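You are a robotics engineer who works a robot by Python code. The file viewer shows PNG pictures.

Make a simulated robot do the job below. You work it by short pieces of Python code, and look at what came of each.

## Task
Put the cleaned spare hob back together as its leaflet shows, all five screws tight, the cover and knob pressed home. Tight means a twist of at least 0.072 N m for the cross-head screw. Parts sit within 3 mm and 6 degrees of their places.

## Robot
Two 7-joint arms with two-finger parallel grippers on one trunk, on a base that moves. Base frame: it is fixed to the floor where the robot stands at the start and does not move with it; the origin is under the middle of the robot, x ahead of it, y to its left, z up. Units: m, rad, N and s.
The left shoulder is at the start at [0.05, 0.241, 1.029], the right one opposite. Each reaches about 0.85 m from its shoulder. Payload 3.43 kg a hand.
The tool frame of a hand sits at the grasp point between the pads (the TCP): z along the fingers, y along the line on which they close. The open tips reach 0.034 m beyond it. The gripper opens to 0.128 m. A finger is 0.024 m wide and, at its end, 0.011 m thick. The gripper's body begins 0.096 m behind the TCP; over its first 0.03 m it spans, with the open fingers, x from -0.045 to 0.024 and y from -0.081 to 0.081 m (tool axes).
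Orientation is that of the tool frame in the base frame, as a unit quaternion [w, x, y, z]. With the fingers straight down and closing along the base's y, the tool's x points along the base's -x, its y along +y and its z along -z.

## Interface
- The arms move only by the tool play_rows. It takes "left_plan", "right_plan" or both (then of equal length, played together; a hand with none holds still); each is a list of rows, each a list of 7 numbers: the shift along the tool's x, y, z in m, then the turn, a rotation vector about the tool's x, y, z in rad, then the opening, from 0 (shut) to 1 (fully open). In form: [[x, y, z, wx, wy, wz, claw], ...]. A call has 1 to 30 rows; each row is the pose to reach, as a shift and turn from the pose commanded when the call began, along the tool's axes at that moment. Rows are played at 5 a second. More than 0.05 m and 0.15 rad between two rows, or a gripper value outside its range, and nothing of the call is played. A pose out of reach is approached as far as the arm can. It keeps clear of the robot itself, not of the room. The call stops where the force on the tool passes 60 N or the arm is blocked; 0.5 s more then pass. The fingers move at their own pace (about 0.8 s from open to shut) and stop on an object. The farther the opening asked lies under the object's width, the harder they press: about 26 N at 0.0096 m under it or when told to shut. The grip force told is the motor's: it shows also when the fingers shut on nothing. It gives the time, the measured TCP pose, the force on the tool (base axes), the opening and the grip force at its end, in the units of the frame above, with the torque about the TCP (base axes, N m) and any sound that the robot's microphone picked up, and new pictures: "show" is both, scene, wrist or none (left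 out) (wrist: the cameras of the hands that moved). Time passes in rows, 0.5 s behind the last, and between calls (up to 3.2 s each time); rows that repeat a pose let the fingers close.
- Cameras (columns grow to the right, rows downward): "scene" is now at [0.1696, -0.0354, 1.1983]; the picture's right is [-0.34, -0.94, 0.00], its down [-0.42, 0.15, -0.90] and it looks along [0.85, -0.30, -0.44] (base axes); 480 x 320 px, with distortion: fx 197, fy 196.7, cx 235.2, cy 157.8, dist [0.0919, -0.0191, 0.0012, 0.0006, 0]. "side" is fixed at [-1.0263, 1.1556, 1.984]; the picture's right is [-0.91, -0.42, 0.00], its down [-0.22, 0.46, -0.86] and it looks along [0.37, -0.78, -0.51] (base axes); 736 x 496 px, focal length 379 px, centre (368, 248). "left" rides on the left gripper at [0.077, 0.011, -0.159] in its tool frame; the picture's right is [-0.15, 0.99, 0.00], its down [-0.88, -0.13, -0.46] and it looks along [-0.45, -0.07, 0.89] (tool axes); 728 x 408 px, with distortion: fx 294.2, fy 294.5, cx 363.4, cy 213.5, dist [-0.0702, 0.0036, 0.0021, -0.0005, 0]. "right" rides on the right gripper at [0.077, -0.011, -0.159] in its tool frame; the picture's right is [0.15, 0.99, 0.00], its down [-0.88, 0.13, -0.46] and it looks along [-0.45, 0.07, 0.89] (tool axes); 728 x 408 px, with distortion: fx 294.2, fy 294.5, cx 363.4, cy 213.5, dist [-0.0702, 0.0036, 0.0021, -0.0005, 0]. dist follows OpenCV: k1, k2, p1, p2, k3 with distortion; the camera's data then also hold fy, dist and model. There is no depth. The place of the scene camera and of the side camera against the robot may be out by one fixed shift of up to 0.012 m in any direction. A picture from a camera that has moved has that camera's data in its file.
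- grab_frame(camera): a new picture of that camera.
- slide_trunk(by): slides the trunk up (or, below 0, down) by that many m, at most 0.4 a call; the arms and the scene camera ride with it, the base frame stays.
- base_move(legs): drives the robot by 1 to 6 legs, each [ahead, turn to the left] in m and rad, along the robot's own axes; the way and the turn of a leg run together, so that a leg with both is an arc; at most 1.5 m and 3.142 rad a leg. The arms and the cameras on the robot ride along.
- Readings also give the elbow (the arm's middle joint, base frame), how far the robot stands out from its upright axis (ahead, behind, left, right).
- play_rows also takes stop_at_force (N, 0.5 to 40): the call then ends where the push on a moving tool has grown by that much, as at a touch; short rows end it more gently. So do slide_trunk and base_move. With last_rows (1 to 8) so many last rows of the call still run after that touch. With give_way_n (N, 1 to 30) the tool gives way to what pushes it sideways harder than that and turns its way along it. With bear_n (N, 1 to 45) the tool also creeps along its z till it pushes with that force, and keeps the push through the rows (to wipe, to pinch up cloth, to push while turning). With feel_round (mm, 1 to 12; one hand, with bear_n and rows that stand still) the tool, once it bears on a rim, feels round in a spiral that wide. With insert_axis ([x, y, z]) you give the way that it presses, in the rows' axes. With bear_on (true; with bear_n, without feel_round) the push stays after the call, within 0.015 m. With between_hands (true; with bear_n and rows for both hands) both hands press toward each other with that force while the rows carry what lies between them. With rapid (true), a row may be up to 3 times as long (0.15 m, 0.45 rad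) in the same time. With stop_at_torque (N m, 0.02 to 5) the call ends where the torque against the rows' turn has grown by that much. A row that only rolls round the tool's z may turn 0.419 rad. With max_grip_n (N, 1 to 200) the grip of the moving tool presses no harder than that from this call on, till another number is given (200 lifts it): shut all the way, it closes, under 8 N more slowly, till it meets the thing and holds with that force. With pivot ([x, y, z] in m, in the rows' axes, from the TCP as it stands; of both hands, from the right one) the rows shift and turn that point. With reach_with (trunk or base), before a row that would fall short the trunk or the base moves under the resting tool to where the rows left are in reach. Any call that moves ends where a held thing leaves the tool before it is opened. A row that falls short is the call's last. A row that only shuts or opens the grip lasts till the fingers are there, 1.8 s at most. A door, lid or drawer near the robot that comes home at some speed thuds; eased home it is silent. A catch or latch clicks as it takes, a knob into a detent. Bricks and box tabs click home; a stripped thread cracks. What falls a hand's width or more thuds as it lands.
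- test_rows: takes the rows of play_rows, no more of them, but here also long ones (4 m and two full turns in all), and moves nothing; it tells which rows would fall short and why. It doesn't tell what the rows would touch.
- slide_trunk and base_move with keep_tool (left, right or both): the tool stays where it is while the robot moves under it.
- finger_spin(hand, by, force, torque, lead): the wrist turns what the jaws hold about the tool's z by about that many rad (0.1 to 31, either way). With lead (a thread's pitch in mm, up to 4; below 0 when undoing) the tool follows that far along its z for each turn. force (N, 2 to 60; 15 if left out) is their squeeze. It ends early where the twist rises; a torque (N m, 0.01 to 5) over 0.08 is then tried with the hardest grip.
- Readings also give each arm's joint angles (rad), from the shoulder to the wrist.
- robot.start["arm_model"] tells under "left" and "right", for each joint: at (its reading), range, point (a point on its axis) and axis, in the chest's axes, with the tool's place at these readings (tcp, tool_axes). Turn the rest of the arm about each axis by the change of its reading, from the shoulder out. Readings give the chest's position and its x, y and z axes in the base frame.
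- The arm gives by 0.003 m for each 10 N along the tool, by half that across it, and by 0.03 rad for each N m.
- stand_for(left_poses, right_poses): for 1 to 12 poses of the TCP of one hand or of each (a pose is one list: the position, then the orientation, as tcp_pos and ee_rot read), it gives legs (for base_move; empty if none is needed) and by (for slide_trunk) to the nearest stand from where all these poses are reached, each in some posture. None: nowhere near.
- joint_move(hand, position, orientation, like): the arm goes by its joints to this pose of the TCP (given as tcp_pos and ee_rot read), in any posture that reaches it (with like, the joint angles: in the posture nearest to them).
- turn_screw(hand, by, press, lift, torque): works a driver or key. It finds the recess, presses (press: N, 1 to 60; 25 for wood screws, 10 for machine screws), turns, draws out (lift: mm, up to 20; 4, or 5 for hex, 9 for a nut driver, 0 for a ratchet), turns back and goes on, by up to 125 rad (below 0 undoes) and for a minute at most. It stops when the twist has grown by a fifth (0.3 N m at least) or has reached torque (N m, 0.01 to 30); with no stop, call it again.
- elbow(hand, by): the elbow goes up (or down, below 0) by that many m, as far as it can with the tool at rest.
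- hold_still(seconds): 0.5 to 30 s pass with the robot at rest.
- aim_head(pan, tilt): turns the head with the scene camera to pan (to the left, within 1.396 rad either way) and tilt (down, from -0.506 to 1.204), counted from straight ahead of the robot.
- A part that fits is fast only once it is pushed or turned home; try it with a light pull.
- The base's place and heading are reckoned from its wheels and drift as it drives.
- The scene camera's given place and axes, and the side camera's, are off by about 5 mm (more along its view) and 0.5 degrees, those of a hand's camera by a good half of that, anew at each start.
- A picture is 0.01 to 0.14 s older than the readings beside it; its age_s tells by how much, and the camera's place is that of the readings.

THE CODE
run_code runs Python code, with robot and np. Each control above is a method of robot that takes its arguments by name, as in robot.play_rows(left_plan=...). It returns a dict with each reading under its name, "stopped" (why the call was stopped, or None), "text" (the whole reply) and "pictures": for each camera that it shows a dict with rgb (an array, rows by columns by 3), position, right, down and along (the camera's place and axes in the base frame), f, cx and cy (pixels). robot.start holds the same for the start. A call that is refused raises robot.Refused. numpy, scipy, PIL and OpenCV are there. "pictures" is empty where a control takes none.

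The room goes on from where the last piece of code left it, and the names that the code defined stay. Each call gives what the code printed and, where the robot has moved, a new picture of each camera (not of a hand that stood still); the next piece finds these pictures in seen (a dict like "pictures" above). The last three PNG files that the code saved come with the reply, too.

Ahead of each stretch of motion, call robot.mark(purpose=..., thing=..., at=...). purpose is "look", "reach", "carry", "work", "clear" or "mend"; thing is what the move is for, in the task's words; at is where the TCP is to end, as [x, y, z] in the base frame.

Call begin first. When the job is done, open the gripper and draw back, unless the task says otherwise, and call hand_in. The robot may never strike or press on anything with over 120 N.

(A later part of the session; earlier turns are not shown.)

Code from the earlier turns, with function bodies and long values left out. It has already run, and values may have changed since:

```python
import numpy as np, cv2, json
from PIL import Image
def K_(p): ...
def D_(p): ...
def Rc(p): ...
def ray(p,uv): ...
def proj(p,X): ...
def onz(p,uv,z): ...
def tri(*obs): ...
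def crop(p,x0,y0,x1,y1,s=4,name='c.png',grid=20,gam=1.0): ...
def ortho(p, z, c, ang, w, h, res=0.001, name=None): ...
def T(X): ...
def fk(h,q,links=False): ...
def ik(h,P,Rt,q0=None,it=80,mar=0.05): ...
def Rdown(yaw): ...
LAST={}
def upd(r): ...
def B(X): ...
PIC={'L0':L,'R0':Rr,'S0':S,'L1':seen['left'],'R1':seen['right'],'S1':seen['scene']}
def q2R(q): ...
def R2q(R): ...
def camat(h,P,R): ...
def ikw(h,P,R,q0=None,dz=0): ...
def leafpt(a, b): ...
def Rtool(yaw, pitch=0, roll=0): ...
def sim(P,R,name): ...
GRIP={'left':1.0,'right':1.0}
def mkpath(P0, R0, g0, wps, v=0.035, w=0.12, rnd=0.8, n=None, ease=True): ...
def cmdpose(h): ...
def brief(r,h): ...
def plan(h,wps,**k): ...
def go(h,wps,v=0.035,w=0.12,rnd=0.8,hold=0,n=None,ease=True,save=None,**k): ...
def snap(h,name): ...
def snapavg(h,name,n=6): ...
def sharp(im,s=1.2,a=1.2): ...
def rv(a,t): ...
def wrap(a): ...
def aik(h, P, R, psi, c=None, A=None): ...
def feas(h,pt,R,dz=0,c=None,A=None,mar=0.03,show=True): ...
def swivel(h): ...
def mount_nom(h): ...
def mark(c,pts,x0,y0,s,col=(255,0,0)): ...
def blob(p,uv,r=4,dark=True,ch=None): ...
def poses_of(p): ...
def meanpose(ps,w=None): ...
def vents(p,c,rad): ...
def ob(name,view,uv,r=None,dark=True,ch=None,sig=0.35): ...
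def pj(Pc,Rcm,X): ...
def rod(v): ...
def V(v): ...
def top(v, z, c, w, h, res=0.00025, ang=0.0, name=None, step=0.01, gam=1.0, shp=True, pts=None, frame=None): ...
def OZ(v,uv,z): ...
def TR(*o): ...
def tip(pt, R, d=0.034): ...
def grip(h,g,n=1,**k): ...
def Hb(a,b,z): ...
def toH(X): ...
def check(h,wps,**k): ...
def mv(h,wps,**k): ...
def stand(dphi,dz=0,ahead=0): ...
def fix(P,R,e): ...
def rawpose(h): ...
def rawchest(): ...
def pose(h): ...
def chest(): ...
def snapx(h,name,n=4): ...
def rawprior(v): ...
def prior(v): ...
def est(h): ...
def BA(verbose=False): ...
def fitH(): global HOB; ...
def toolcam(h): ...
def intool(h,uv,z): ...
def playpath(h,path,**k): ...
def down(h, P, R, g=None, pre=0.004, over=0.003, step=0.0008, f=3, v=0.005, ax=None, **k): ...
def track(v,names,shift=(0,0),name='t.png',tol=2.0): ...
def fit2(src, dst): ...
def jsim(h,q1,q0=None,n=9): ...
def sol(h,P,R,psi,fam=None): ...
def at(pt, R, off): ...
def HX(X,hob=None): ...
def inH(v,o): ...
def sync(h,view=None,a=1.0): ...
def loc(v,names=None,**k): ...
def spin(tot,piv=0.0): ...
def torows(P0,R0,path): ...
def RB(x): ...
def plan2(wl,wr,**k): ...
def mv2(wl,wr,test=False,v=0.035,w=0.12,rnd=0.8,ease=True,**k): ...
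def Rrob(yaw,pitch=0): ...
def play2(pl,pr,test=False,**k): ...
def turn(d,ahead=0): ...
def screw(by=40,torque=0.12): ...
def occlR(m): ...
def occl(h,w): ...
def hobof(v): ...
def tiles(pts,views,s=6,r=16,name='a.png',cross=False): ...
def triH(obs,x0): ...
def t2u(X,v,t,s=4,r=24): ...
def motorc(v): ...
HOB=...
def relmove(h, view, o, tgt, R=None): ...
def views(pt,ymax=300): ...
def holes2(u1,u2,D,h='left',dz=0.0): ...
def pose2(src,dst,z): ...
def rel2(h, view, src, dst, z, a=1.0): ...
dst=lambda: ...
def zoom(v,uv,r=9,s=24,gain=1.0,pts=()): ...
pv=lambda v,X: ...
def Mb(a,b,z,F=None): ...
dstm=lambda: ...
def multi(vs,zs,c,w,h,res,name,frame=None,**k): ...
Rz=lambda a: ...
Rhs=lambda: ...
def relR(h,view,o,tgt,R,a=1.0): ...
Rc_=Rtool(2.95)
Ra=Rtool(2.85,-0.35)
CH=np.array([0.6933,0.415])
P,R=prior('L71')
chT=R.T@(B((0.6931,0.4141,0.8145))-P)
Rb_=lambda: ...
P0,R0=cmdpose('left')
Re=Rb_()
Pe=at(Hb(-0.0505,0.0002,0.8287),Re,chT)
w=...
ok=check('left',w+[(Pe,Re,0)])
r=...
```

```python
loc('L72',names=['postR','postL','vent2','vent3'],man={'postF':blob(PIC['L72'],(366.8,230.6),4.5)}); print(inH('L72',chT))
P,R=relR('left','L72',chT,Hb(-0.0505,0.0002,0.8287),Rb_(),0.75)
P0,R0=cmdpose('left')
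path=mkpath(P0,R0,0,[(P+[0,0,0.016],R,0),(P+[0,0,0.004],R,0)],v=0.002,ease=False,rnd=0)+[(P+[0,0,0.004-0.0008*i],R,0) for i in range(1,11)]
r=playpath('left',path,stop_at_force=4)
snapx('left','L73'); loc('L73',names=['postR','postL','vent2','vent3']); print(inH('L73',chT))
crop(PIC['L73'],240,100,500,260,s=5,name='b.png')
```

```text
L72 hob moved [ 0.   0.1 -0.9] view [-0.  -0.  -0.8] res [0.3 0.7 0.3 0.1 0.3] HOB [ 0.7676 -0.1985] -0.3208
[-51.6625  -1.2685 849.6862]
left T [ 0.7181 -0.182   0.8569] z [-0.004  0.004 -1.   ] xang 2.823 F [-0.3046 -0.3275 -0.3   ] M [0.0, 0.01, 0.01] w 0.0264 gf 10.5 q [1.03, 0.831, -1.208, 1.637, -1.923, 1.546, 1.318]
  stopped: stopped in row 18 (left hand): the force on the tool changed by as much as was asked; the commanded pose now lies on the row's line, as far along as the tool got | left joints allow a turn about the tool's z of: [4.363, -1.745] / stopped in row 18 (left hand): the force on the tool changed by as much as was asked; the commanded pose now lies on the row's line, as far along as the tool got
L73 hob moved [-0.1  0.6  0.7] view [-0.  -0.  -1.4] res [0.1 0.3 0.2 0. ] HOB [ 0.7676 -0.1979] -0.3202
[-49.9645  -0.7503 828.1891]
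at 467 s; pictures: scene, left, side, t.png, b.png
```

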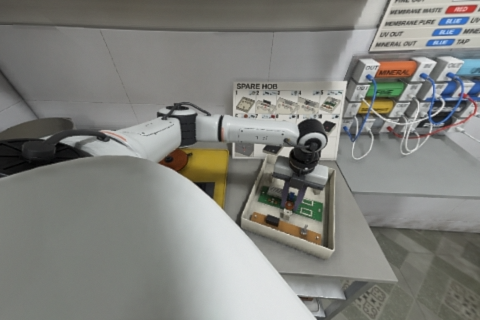

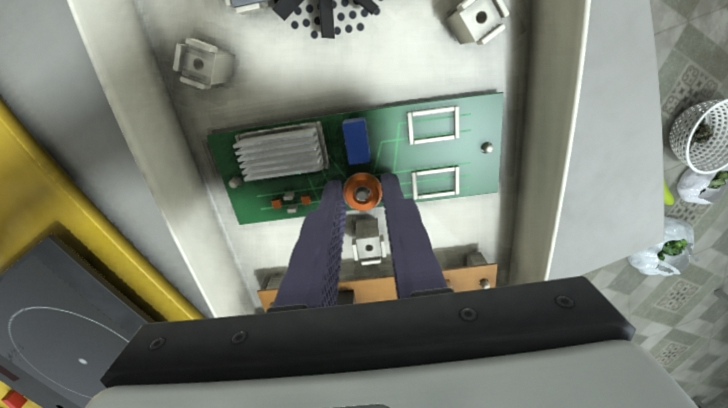

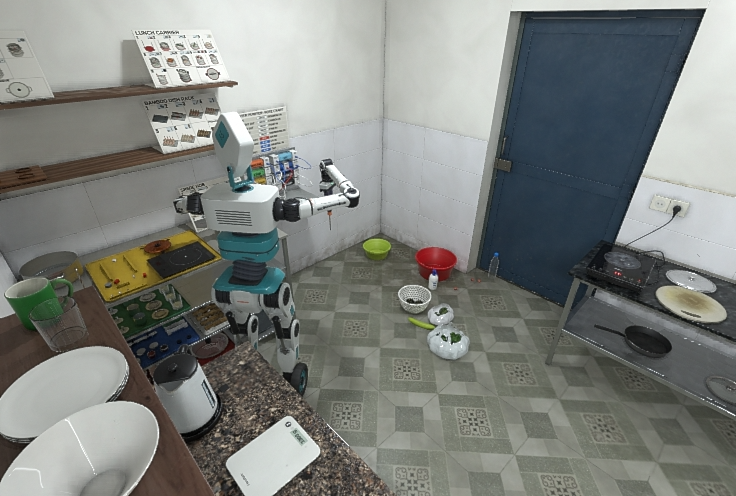

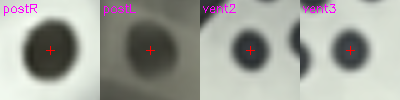

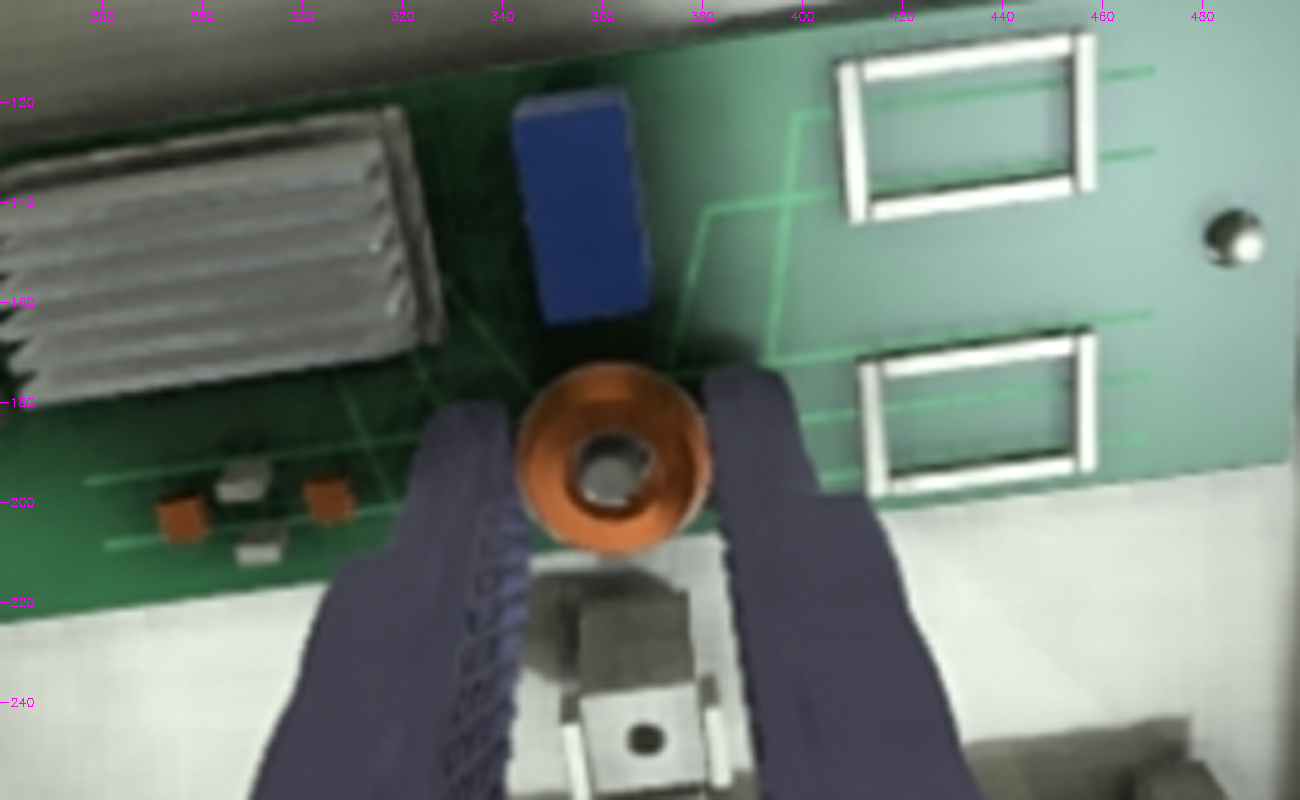

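```python
multi(('L67','L68','L72','L73'),(0.820,0.825),(-0.0525,0.0525),0.04,0.025,0.0001,'b.png',frame='H')
multi(('L67','L72','L73'),(0.819,),(-0.033,-0.052),0.045,0.075,0.0001,'c.png',frame='H')
FU=np.array([0.6908,0.4593]); Rfu=Rtool(np.pi/2-0.061); sync('left','L73'); P0,R0=cmdpose('left')
w=[(P0+[0,0,0.07],R0,0.28),(tip((0.725,-0.08,0.905),Rtool(2.6)),Rtool(2.6),0.3),(tip((0.70,0.37,0.895),Rtool(1.7)),Rtool(1.7),0.33),(tip((*FU,0.865),Rfu),Rfu,0.33),(tip((*FU,0.826),Rfu),Rfu,0.33)]
ok=check('left',w+[(tip((*FU,0.804),Rfu),Rfu,0.33)]); print(ok)
if ok:
    robot.mark(purpose='clear',thing='choke',at=(P0+[0,0,0.07]).tolist())
    r=grip('left',0.27)
    robot.mark(purpose='reach',thing='fuse',at=tip((*FU,0.804),Rfu).tolist())
    r=mv('left',w); snapx('left','L74'); P,R=prior('L74'); print(T(P+0.034*R[:,2]))
    multi(('L74',),(0.8042,),(0.68,0.45),0.10,0.09,0.00012,'a.png',pts=[FU])
```

```text
True
left T [ 0.7181 -0.182   0.8567] z [-0.004  0.006 -1.   ] xang 2.823 F [-0.4925 -1.252  -0.2   ] M [-0.02, -0.01, -0.01] w 0.0348 gf 0.0 q [1.03, 0.831, -1.208, 1.637, -1.923, 1.546, 1.316]
  stopped: None | left joints allow a turn about the tool's z of: [4.363, -1.745]
left T [0.6936 0.4601 0.86  ] z [ 0.    -0.003 -1.   ] xang 1.505 F [ 0.1637 -0.1523 -0.3   ] M [-0.01, 0.03, -0.01] w 0.0416 gf 0.1 q [1.155, 2.419, -2.039, 1.677, -1.248, 0.822, -1.693]
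  stopped: None | left joints allow a turn about the tool's z of: [1.396, -6.283]
  err mm [2.8 0.8 0. ] rot [-0.0028 -0.0004 -0.0051]
[0.6934 0.4595 0.8258]
at 473 s; pictures: scene, left, side, b.png, c.png, a.png
```

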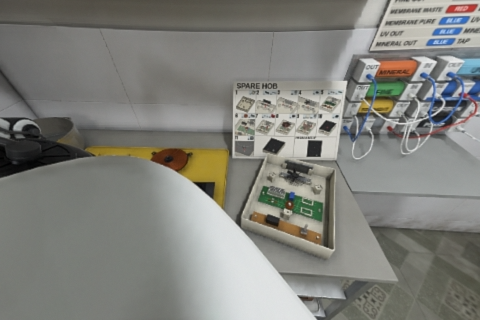

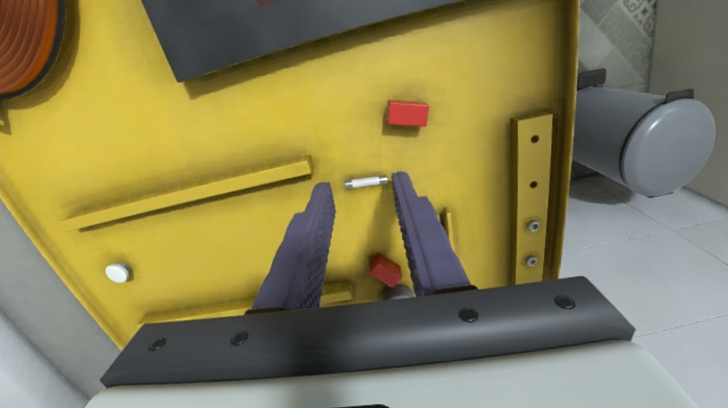

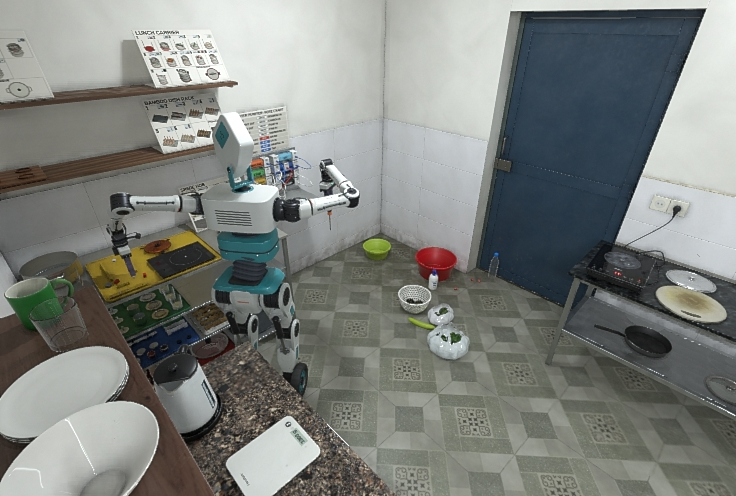

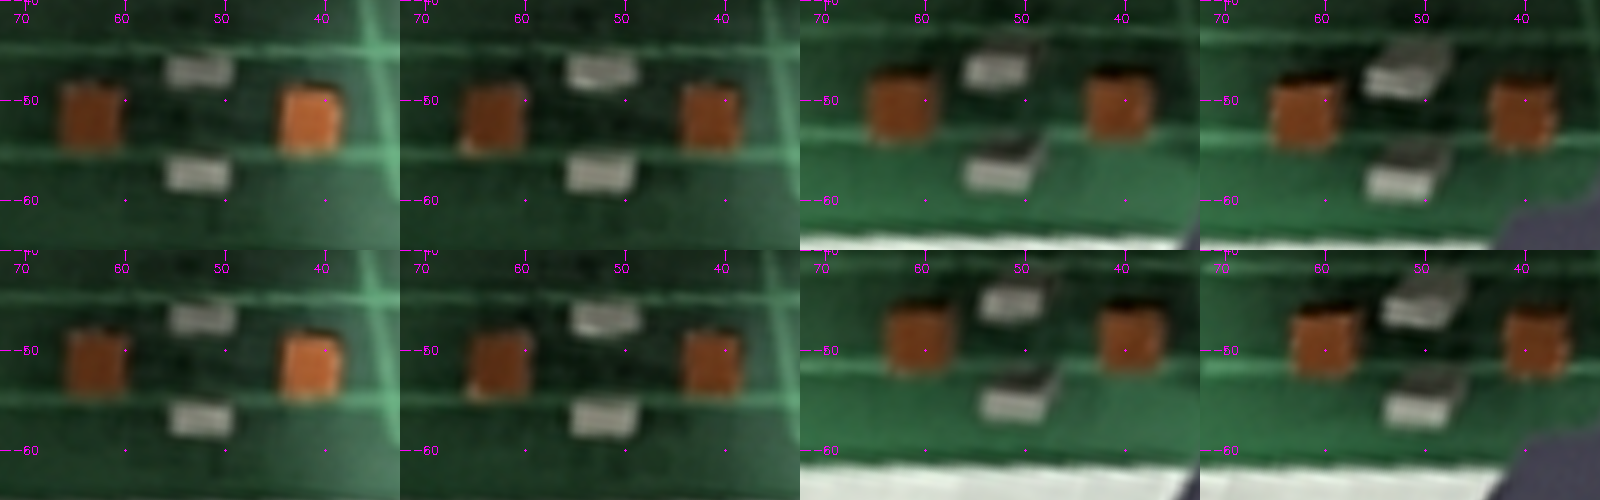

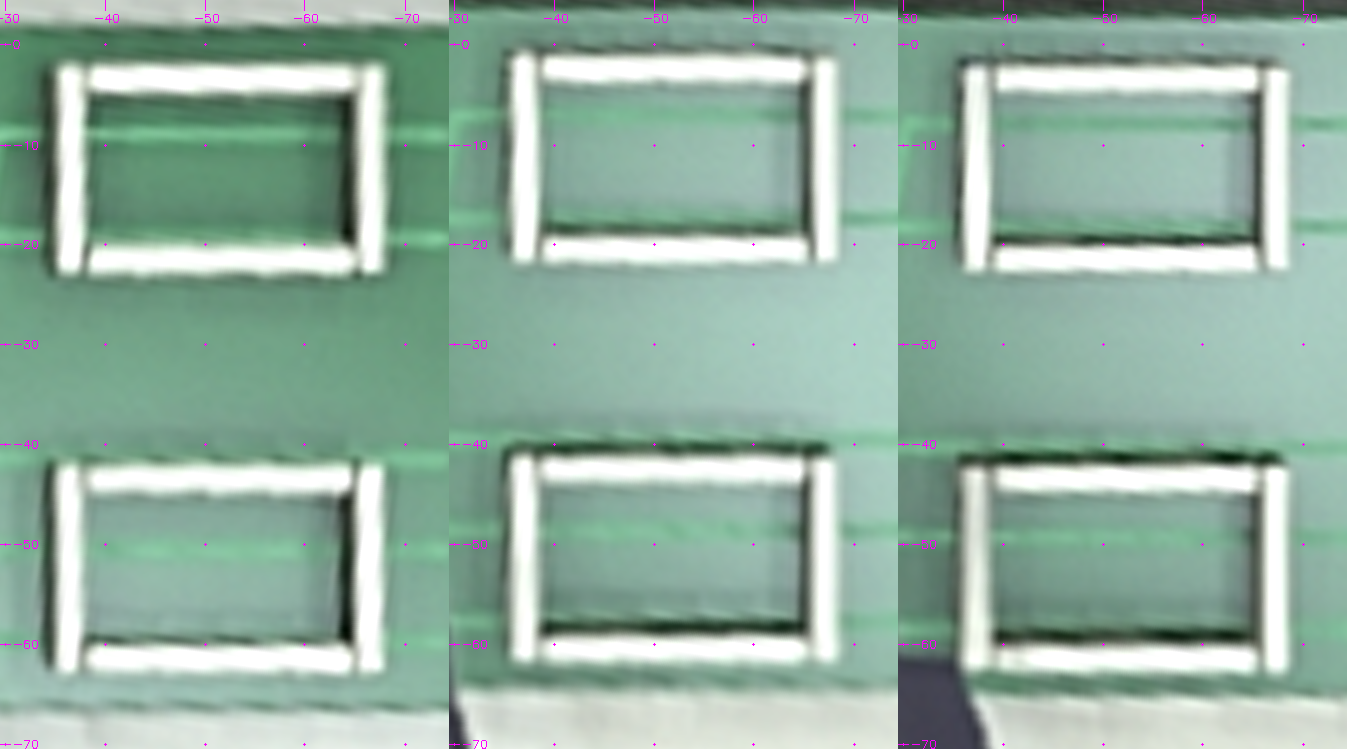

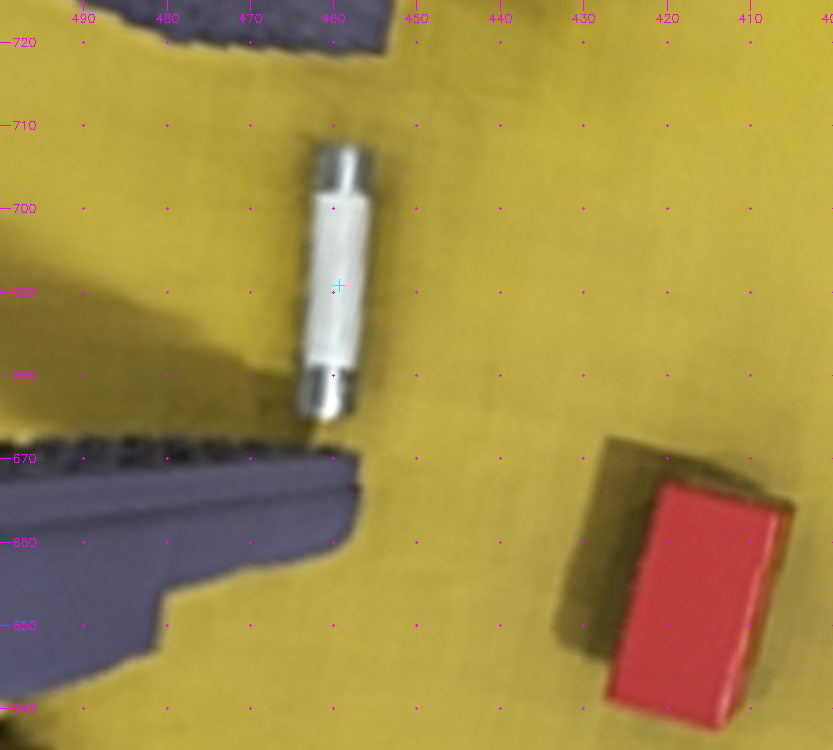

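```python
sync('left',None,0.8); FU=np.array([0.691,0.4597])
r=down('left',tip((*FU,0.8045),Rfu),Rfu,0.32,pre=0.002,over=0.001,step=0.001,f=3,v=0.005)
r=grip('left',0.0,n=2,max_grip_n=10); snapx('left','L75'); P,R=prior('L75'); print(T(P+0.034*R[:,2]))
multi(('L75',),(0.8042,),(0.691,0.46),0.05,0.06,0.0001,'a.png',pts=[FU])
```

```text
left T [0.6915 0.4594 0.8372] z [ 0.002 -0.001 -1.   ] xang 1.505 F [-0.3046 -0.3275  1.2   ] M [0.02, 0.05, -0.01] w 0.0416 gf 0.1 q [1.187, 2.382, -2.105, 1.656, -1.262, 0.773, -1.682]
  stopped: None | left joints allow a turn about the tool's z of: [1.222, -6.283]
left T [0.6922 0.4595 0.8371] z [ 0.002 -0.001 -1.   ] xang 1.505 F [0.9251 0.6664 2.1   ] M [0.05, 0.02, -0.03] w 0.0314 gf 10.1 q [1.187, 2.379, -2.105, 1.655, -1.262, 0.773, -1.682]
  stopped: None | left joints allow a turn about the tool's z of: [1.222, -6.283]
[0.6923 0.4584 0.8043]
at 476 s; pictures: scene, left, side, a.png
```

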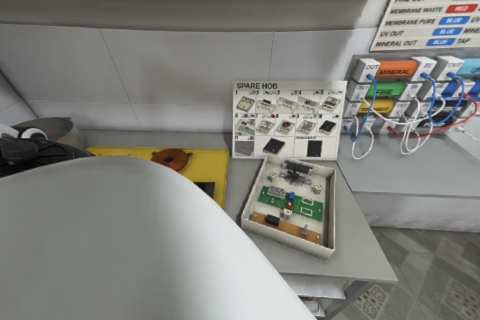

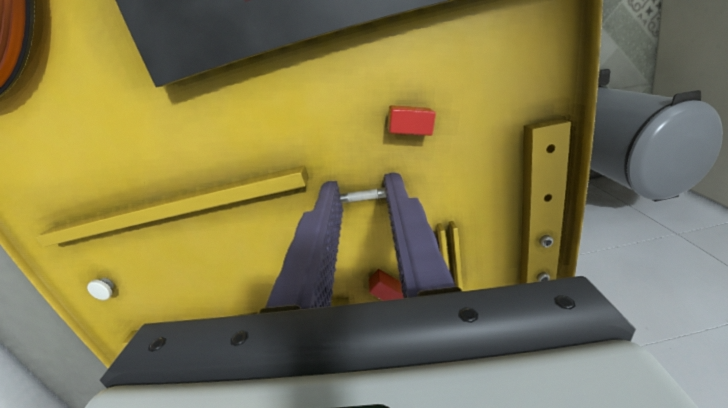

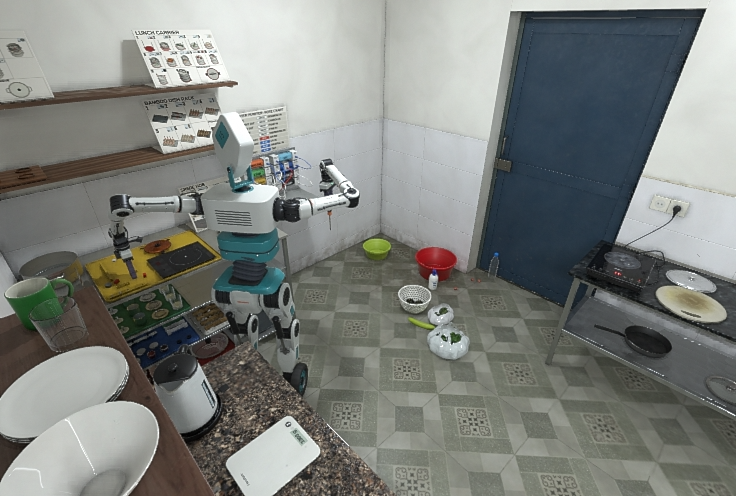

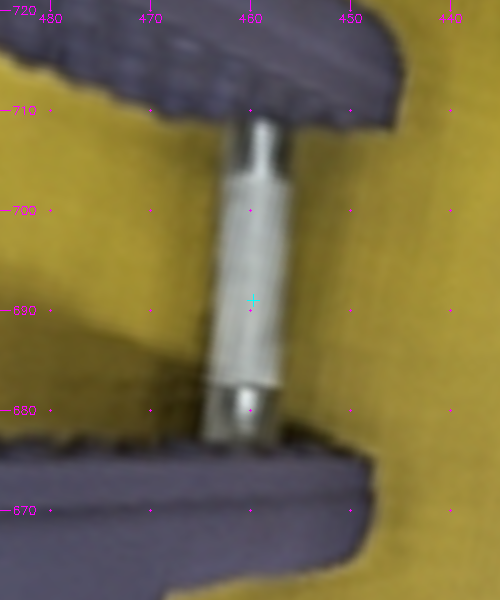

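```python
fuT=R.T@(B((0.6928,0.46005,0.8042))-P); print(fuT); R75=R
Rfs=lambda:Rz(HOB[1]+np.pi/2-np.radians(-4.0))@R75
P0,R0=cmdpose('left'); Re=Rfs(); Pe=at(Hb(-0.0522,0.0523,0.8218),Re,fuT)
w=[(P0+[0,0,0.05],R0,0),(at((0.705,0.36,0.895),Rtool(1.75),fuT),Rtool(1.75),0),(at((0.735,-0.05,0.90),Rtool(2.7),fuT),Rtool(2.7),0),(Pe+[0,0,0.065],Re,0),(Pe+[0,0,0.014],Re,0)]
ok=check('left',w+[(Pe,Re,0)]); print(ok)
if ok:
    robot.mark(purpose='carry',thing='fuse',at=Pe.tolist())
    r=mv('left',w); snapx('left','L76'); loc('L76',names=['postR','postL','vent2','vent3']); print(inH('L76',fuT))
    a1=top('L76',inH('L76',fuT)[2]/1000,(-0.052,0.052),0.05,0.04,0.00007,frame=HOB,pts=[inH('L76',fuT)/1000])
    a2=top('L76',0.8215,(-0.052,0.052),0.05,0.04,0.00007,frame=HOB,pts=[(-0.0522,0.0523)])
    Image.fromarray(np.hstack([a1,a2])).save('a.png')
```

```text
[-0.0016 -0.0004  0.0341]
True
left T [ 0.7361 -0.1319  0.8694] z [-0.     0.002 -1.   ] xang 2.823 F [ 0.0465 -0.4097 -0.1   ] M [-0.01, 0.0, 0.01] w 0.0314 gf 9.6 q [0.761, 0.916, -0.843, 1.761, -2.014, 1.684, 1.211]
  stopped: None | left joints allow a turn about the tool's z of: [4.189, -1.92]
  err mm [ 0.2  0.8 -0.5] rot [ 0.001   0.0011 -0.0031]
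L76 hob moved [-0.3 -0.7  2.1] view [ 0.   0.  -0.6] res [0.1 0.3 0.2 0. ] HOB [ 0.7672 -0.1986] -0.318
[-52.1322  53.2751 835.3635]
at 481 s; pictures: scene, left, side, t.png, a.png
```

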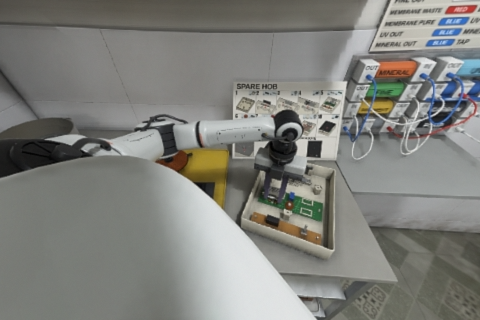

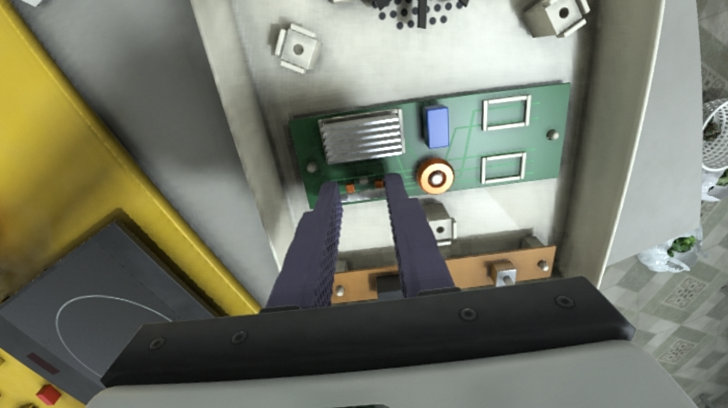

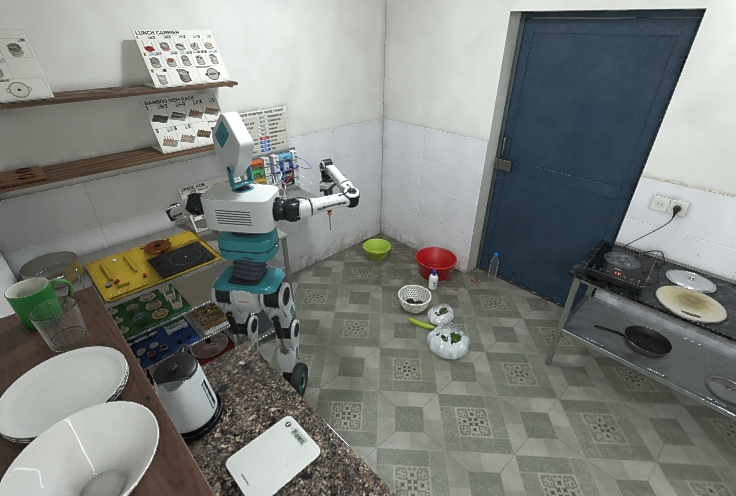

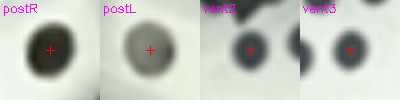

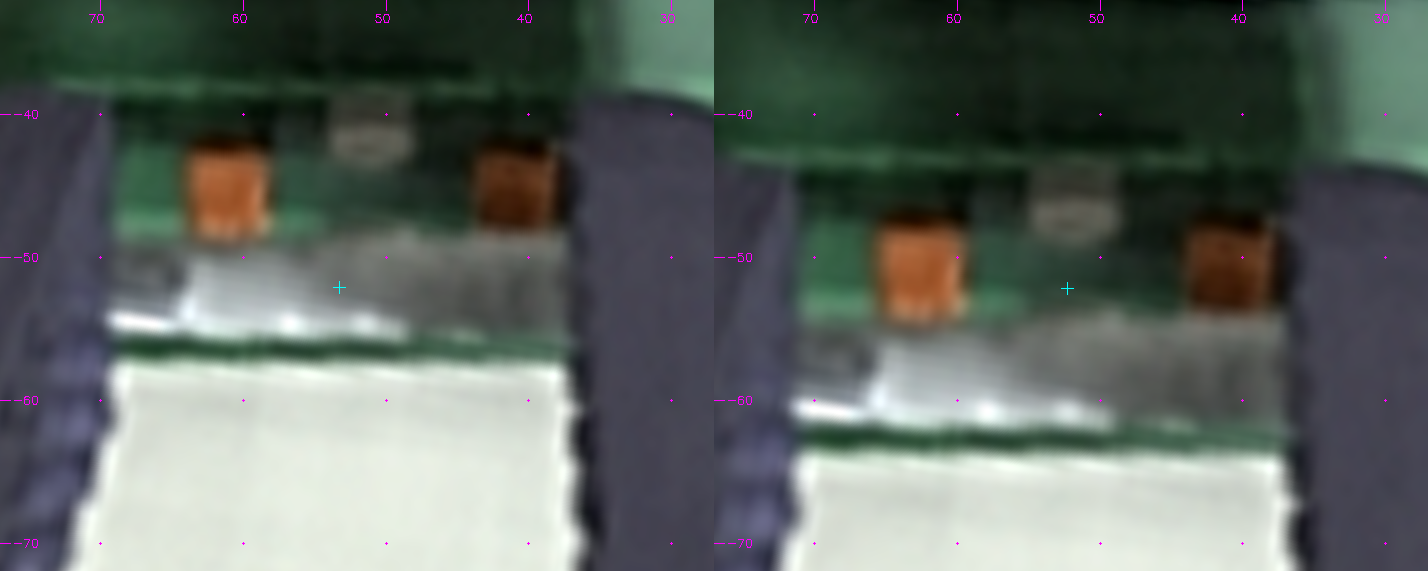

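```python
P,R=relR('left','L76',fuT,Hb(-0.0522,0.052,0.8218),Rfs(),0.8)
r=down('left',P,R,0,pre=0.006,over=0.004,step=0.0008,f=4,v=0.002)
snapx('left','L77'); loc('L77',names=['postR','postL','vent2','vent3']); print(inH('L77',fuT))
a1=top('L77',inH('L77',fuT)[2]/1000,(-0.052,0.052),0.05,0.04,0.00007,frame=HOB,pts=[inH('L77',fuT)/1000],name='a.png')
```

```text
left T [ 0.7356 -0.134   0.8557] z [-0.     0.004 -1.   ] xang 2.830 F [-1.1819  0.3052  1.5   ] M [0.04, -0.01, -0.01] w 0.0314 gf 9.6 q [0.745, 0.904, -0.855, 1.74, -2.035, 1.658, 1.215]
  stopped: stopped in row 17 (left hand): the force on the tool changed by as much as was asked; the commanded pose now lies on the row's line, as far along as the tool got | left joints allow a turn about the tool's z of: [4.189, -2.094] / heard: snap / stopped in row 17 (left hand): the force on the tool changed by as much as was asked; the commanded pose now lies on the row's line, as far along as the tool got
L77 hob moved [ 0.5 -0.4  0. ] view [-0.   0.  -0.6] res [0.1 0.2 0.3 0.1] HOB [ 0.7677 -0.199 ] -0.318
[-52.5152  51.799  821.8859]
at 485 s; pictures: scene, left, side, t.png, a.png
```

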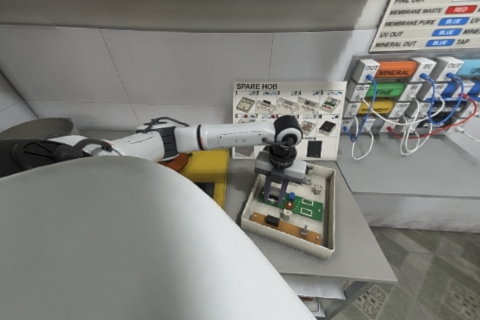

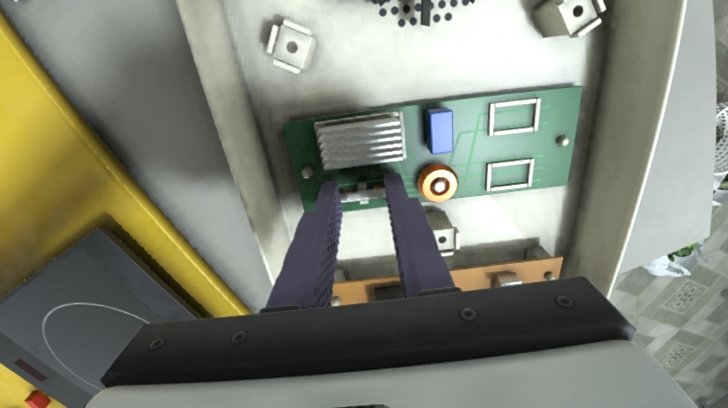

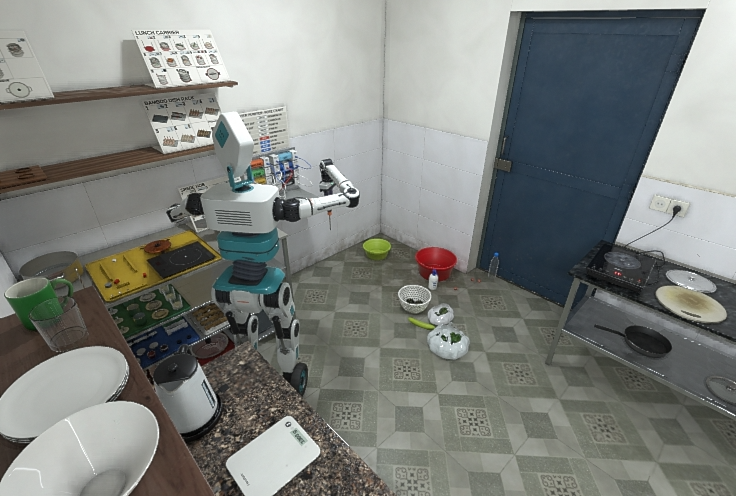

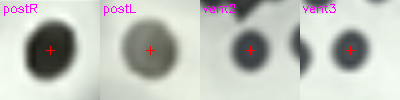

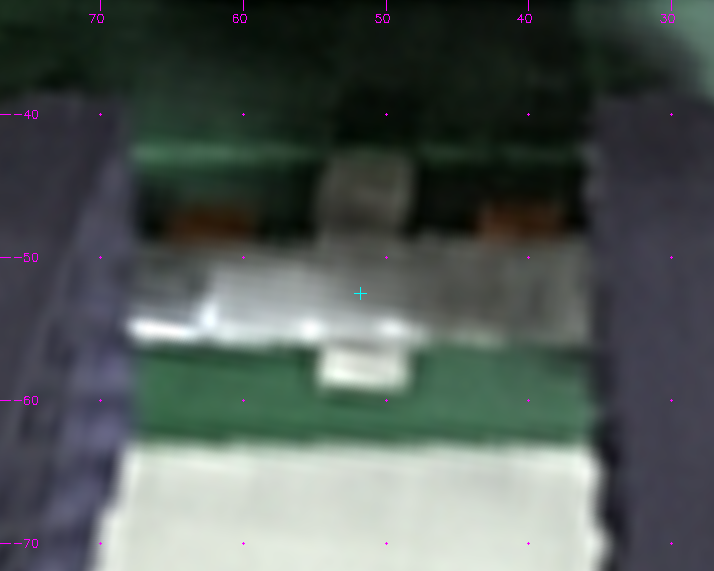

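```python
print(T(LAST['left_elbow']),swivel('left'))
C1=np.array([0.6535,0.4135]); Rc1=Rtool(np.radians(164.4)); sync('left','L77'); P0,R0=cmdpose('left')
w=[(P0+[0,0,0.07],R0,0.31),(tip((0.73,-0.03,0.905),Rc1),Rc1,0.25),(tip((0.67,0.33,0.895),Rc1),Rc1,0.19),(tip((*C1,0.87),Rc1),Rc1,0.19),(tip((*C1,0.834),Rc1),Rc1,0.19)]
ok=check('left',w+[(tip((*C1,0.809),Rc1),Rc1,0.19)]); print(ok)
if ok:
    robot.mark(purpose='clear',thing='fuse',at=(P0+[0,0,0.07]).tolist())
    r=grip('left',0.30)
    robot.mark(purpose='reach',thing='capacitor',at=tip((*C1,0.809),Rc1).tolist())
    r=mv('left',w); snapx('left','L78'); P,R=prior('L78'); print(T(P+0.034*R[:,2]))
    multi(('L78',),(0.8175,),(0.655,0.415),0.07,0.06,0.0001,'a.png',pts=[C1])
```

```text
[0.704  0.1643 1.0753] 68.6503740844673
True
left T [ 0.7341 -0.1344  0.8536] z [-0.     0.004 -1.   ] xang 2.830 F [-0.2466 -1.0532 -0.1   ] M [-0.01, 0.02, -0.02] w 0.0383 gf 0.0 q [0.745, 0.901, -0.857, 1.737, -2.039, 1.658, 1.213]
  stopped: None | left joints allow a turn about the tool's z of: [4.189, -2.094]
left T [0.6528 0.4134 0.8638] z [ 0.002 -0.004 -1.   ] xang 2.866 F [0.1408 0.4798 0.    ] M [0.01, 0.02, -0.03] w 0.0246 gf 0.1 q [0.843, 2.416, -2.044, 1.941, -1.155, 0.525, -0.25]
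  stopped: None | left joints allow a turn about the tool's z of: [2.793, -5.061]
  err mm [-0.7 -0.1 -4.2] rot [-0.0039 -0.0022 -0.0038]
[0.6524 0.4131 0.8311]
at 491 s; pictures: scene, left, side, a.png
```

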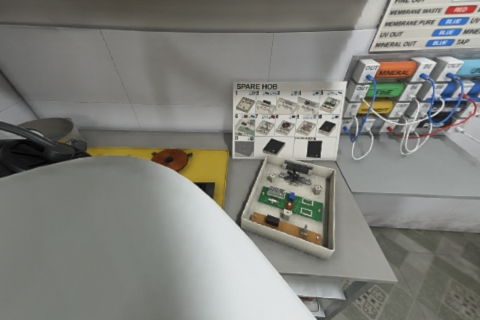

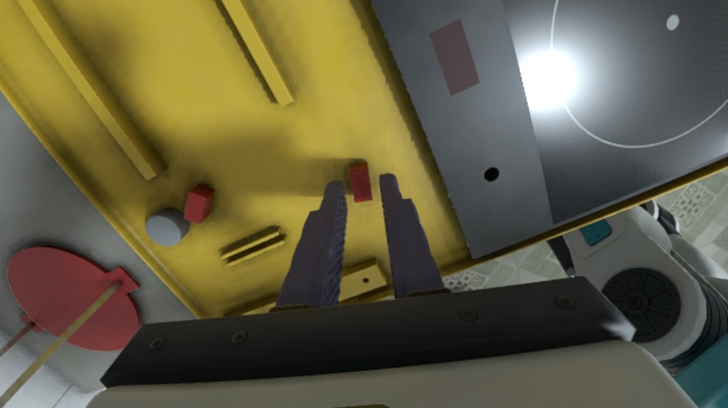

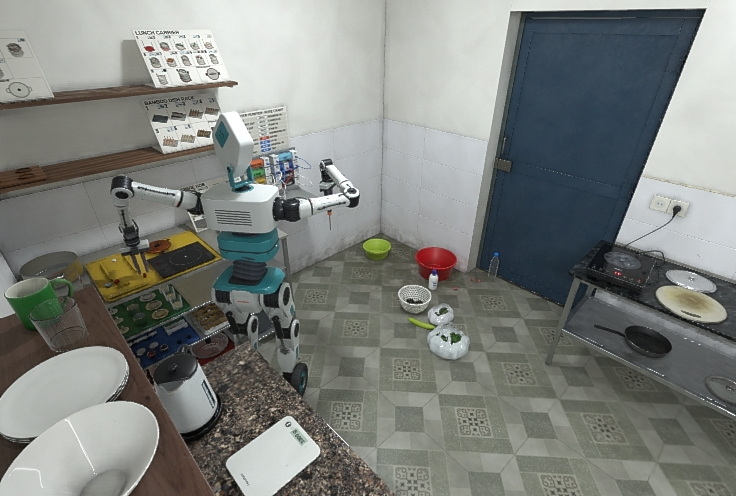

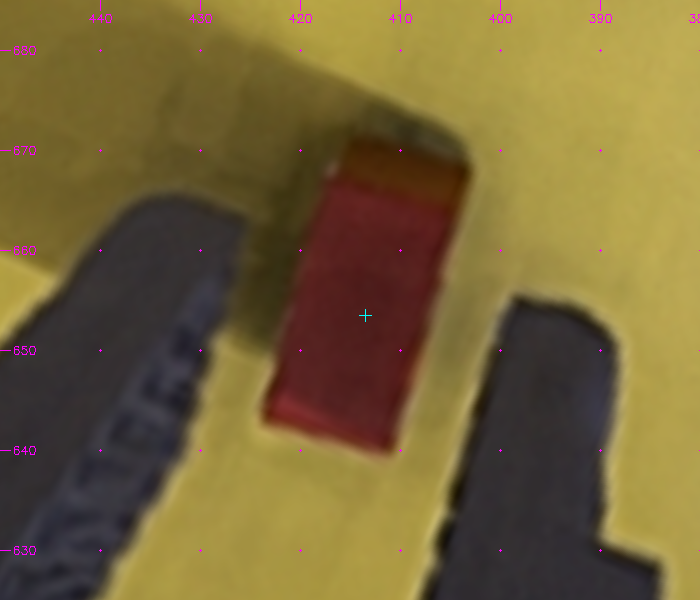

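```python
sync('left',None,0.8); C1=np.array([0.6536,0.4138])
r=mv('left',[(tip((*C1,0.8105),Rc1),Rc1,0.19)],v=0.006,stop_at_force=4); assert not r['stopped']
r=grip('left',0.0,n=2,max_grip_n=12); snapx('left','L79'); P,R=prior('L79'); print(T(P+0.034*R[:,2]))
multi(('L79',),(0.8175,),(0.655,0.415),0.05,0.05,0.0001,'a.png',pts=[C1])
```

```text
left T [0.6529 0.4141 0.8443] z [-0.     0.004 -1.   ] xang 2.874 F [-0.1759 -0.3861  0.2   ] M [-0.01, 0.0, -0.05] w 0.0246 gf 0.1 q [0.843, 2.342, -2.091, 1.911, -1.178, 0.463, -0.202]
  stopped: None | left joints allow a turn about the tool's z of: [2.793, -5.061]
  err mm [-0.7  0.3 -0.2] rot [0.004  0.0002 0.0045]
left T [0.654  0.4138 0.8446] z [-0.     0.004 -1.   ] xang 2.874 F [0.316  0.0115 0.3   ] M [0.04, 0.0, 0.0] w 0.0133 gf 10.9 q [0.841, 2.344, -2.089, 1.913, -1.178, 0.463, -0.202]
  stopped: None | left joints allow a turn about the tool's z of: [2.793, -5.061]
[0.654  0.4132 0.8111]
at 494 s; pictures: scene, left, side, a.png
```

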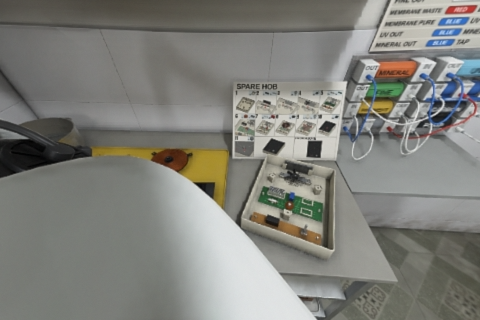

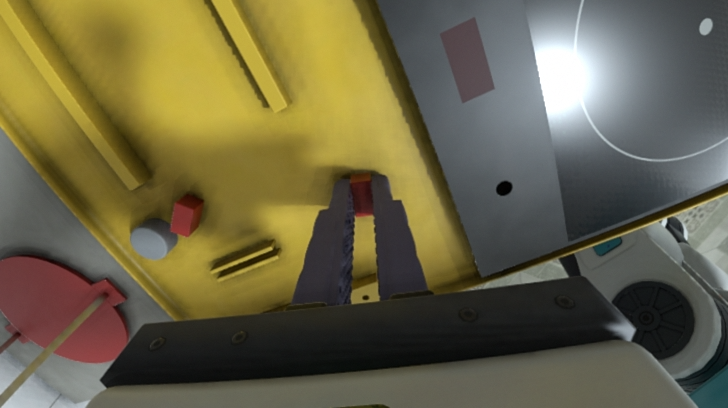

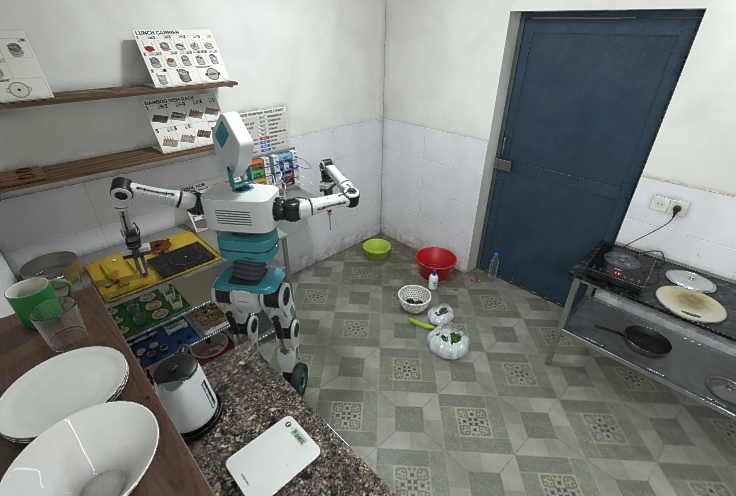

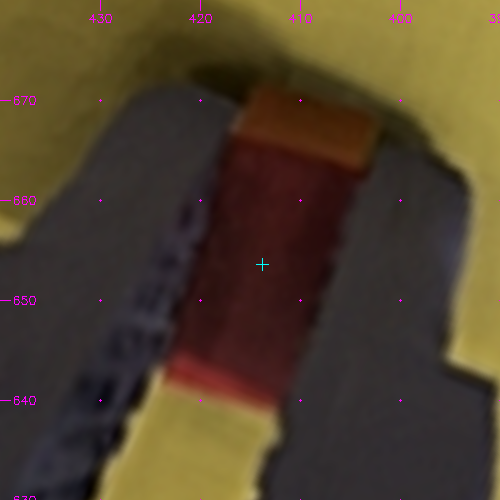

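```python
cT=R.T@(B((0.6525,0.4138,0.8175))-P); print(cT); cT[1]*=0.5
Rg_=lambda:Rtool(HOB[1]+np.pi/2)
P0,R0=cmdpose('left'); Re=Rg_(); Pe=at(Hb(-0.0123,-0.052,0.8317),Re,cT)
w=[(P0+[0,0,0.045],R0,0),(at((0.68,0.32,0.90),Rtool(2.65),cT),Rtool(2.65),0),(at((0.74,-0.15,0.905),Rtool(1.4),cT),Rtool(1.4),0),(Pe+[0,0,0.06],Re,0),(Pe+[0,0,0.012],Re,0)]
ok=check('left',w+[(Pe,Re,0)]); print(ok)
if ok:
    robot.mark(purpose='carry',thing='capacitor',at=Pe.tolist())
    r=mv('left',w); snapx('left','L80'); loc('L80',names=['postR','postF','vent3','vent4','vent5']); print(inH('L80',cT))
    a1=top('L80',inH('L80',cT)[2]/1000,(-0.03,-0.052),0.06,0.075,0.0001,frame=HOB,pts=[inH('L80',cT)/1000])
    a2=top('L80',0.819,(-0.03,-0.052),0.06,0.075,0.0001,frame=HOB,pts=[(-0.0123,-0.052),(-0.0523,-0.052)])
    Image.fromarray(np.hstack([a1,a2])).save('a.png')
```

```text
[-0.0016 -0.0002  0.0276]
True
left T [ 0.7405 -0.2456  0.8691] z [ 0.003  0.006 -1.   ] xang 1.255 F [-0.6907 -0.1516 -0.6   ] M [0.01, 0.0, -0.01] w 0.0133 gf 10.9 q [1.023, 0.592, -1.018, 1.346, -2.061, 1.674, -0.394]
  stopped: None | left joints allow a turn about the tool's z of: [2.618, -3.84]
  err mm [ 1.3  0.4 -2.2] rot [ 0.0057 -0.0027  0.0018]
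L80 hob moved [-0.1  0.1 -1.9] view [ 0.  -0.   0.1] res [0.4 0.1 0.7 0.1] HOB [ 0.7676 -0.199 ] -0.3199
[-10.2067 -51.5325 842.0043]
at 499 s; pictures: scene, left, side, t.png, a.png
```

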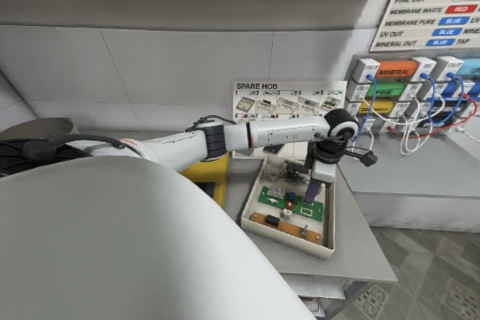

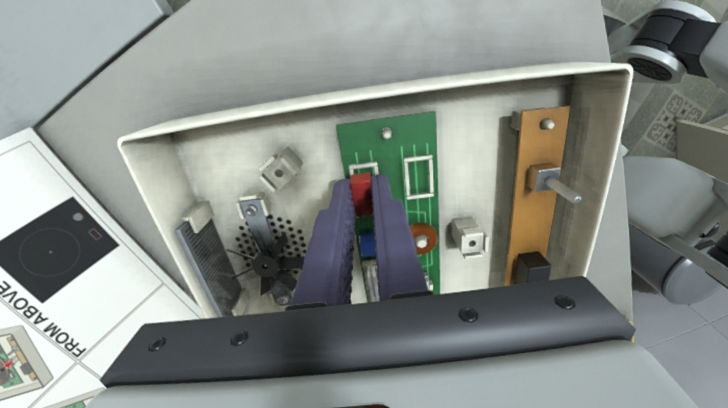

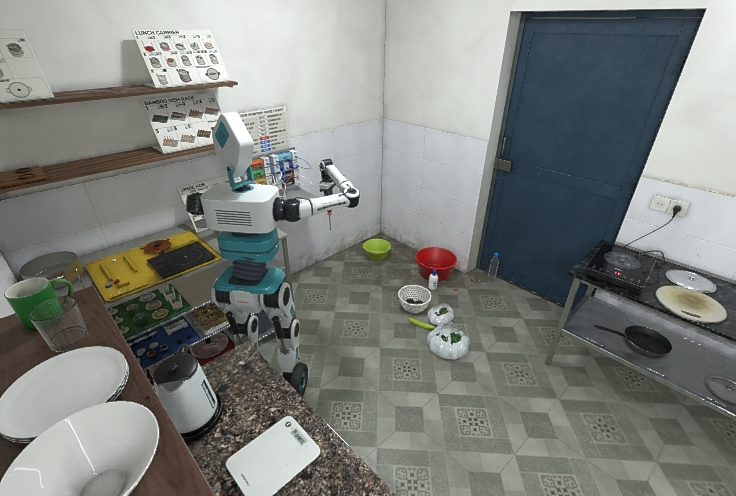

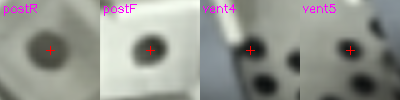

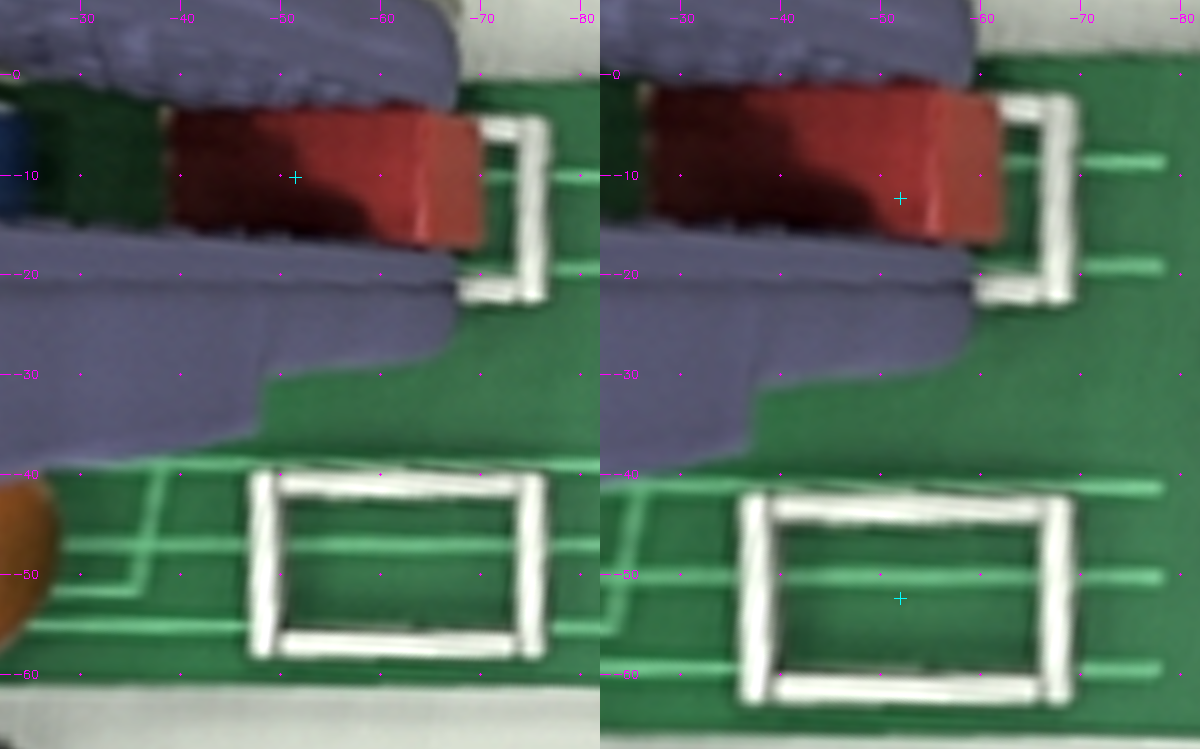

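```python
def place(v0,v1,v2,o,tgt,zpre,R_,names,f=4,tol=0.6,a=0.9):
    # centre tool point o over hob point tgt while coming down to zpre, look, then creep to the touch
    P,R=relR('left',v0,o,Hb(tgt[0],tgt[1],zpre),R_(),a)
    r=mv('left',[(P,R,GRIP['left'])],v=0.002,stop_at_force=f); snapx('left',v1); loc(v1,names=names); x=inH(v1,o); print(x)
    e=np.linalg.norm(x[:2]-np.array(tgt[:2])*1000)
    if r['stopped'] or e>1.5: print('look again',e); return
    P,R=relR('left',v1,o,Hb(*tgt),R_(),0.7)
    r=down('left',P,R,GRIP['left'],pre=x[2]/1000-tgt[2]-0.001,over=0.004,step=0.0008,f=f,v=0.002)
    snapx('left',v2); loc(v2,names=names); print(inH(v2,o))
place('L80','L81','L82',cT,(-0.0126,-0.0525,0.8317),0.8385,Rg_,['postR','postF','vent5'])
crop(PIC['L82' if 'L82' in PIC else 'L81'],310,130,460,240,s=8,name='a.png')
```

```text
left T [ 0.7394 -0.2455  0.8664] z [ 0.003 -0.006 -1.   ] xang 1.255 F [-0.0586 -0.1287 -0.4   ] M [0.02, -0.01, -0.01] w 0.0133 gf 11.3 q [1.012, 0.599, -1.018, 1.36, -2.065, 1.662, -0.387]
  stopped: None | left joints allow a turn about the tool's z of: [2.618, -3.84]
  err mm [ 2.5  0.6 -1.3] rot [-0.0016 -0.0048  0.0057]
L81 hob moved [ 0.8  0.8 -0.7] view [-0. -0. -0.] res [0.2 0.1 0.2] HOB [ 0.7683 -0.1982] -0.3205
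[-11.9636 -52.3098 839.1986]
left T [ 0.739  -0.2453  0.8576] z [-0.004  0.001 -1.   ] xang 1.246 F [ 0.3517  0.7722 -1.3   ] M [-0.01, -0.01, 0.02] w 0.0133 gf 10.9 q [1.005, 0.592, -1.025, 1.337, -2.063, 1.648, -0.408]
  stopped: stopped in row 13 (left hand): the force on the tool changed by as much as was asked; the commanded pose now lies on the row's line, as far along as the tool got | left joints allow a turn about the tool's z of: [2.618, -3.84] / heard: snap / stopped in row 13 (left hand): the force on the tool changed by as much as was asked; the commanded pose now lies on the row's line, as far along as the tool got
L82 hob moved [-0.3 -0.5  0.1] view [0.  0.  0.4] res [0.1 0.1 0.1] HOB [ 0.768  -0.1987] -0.3204
[-12.187  -51.5405 830.3171]
at 504 s; pictures: scene, left, side, t.png, a.png
```

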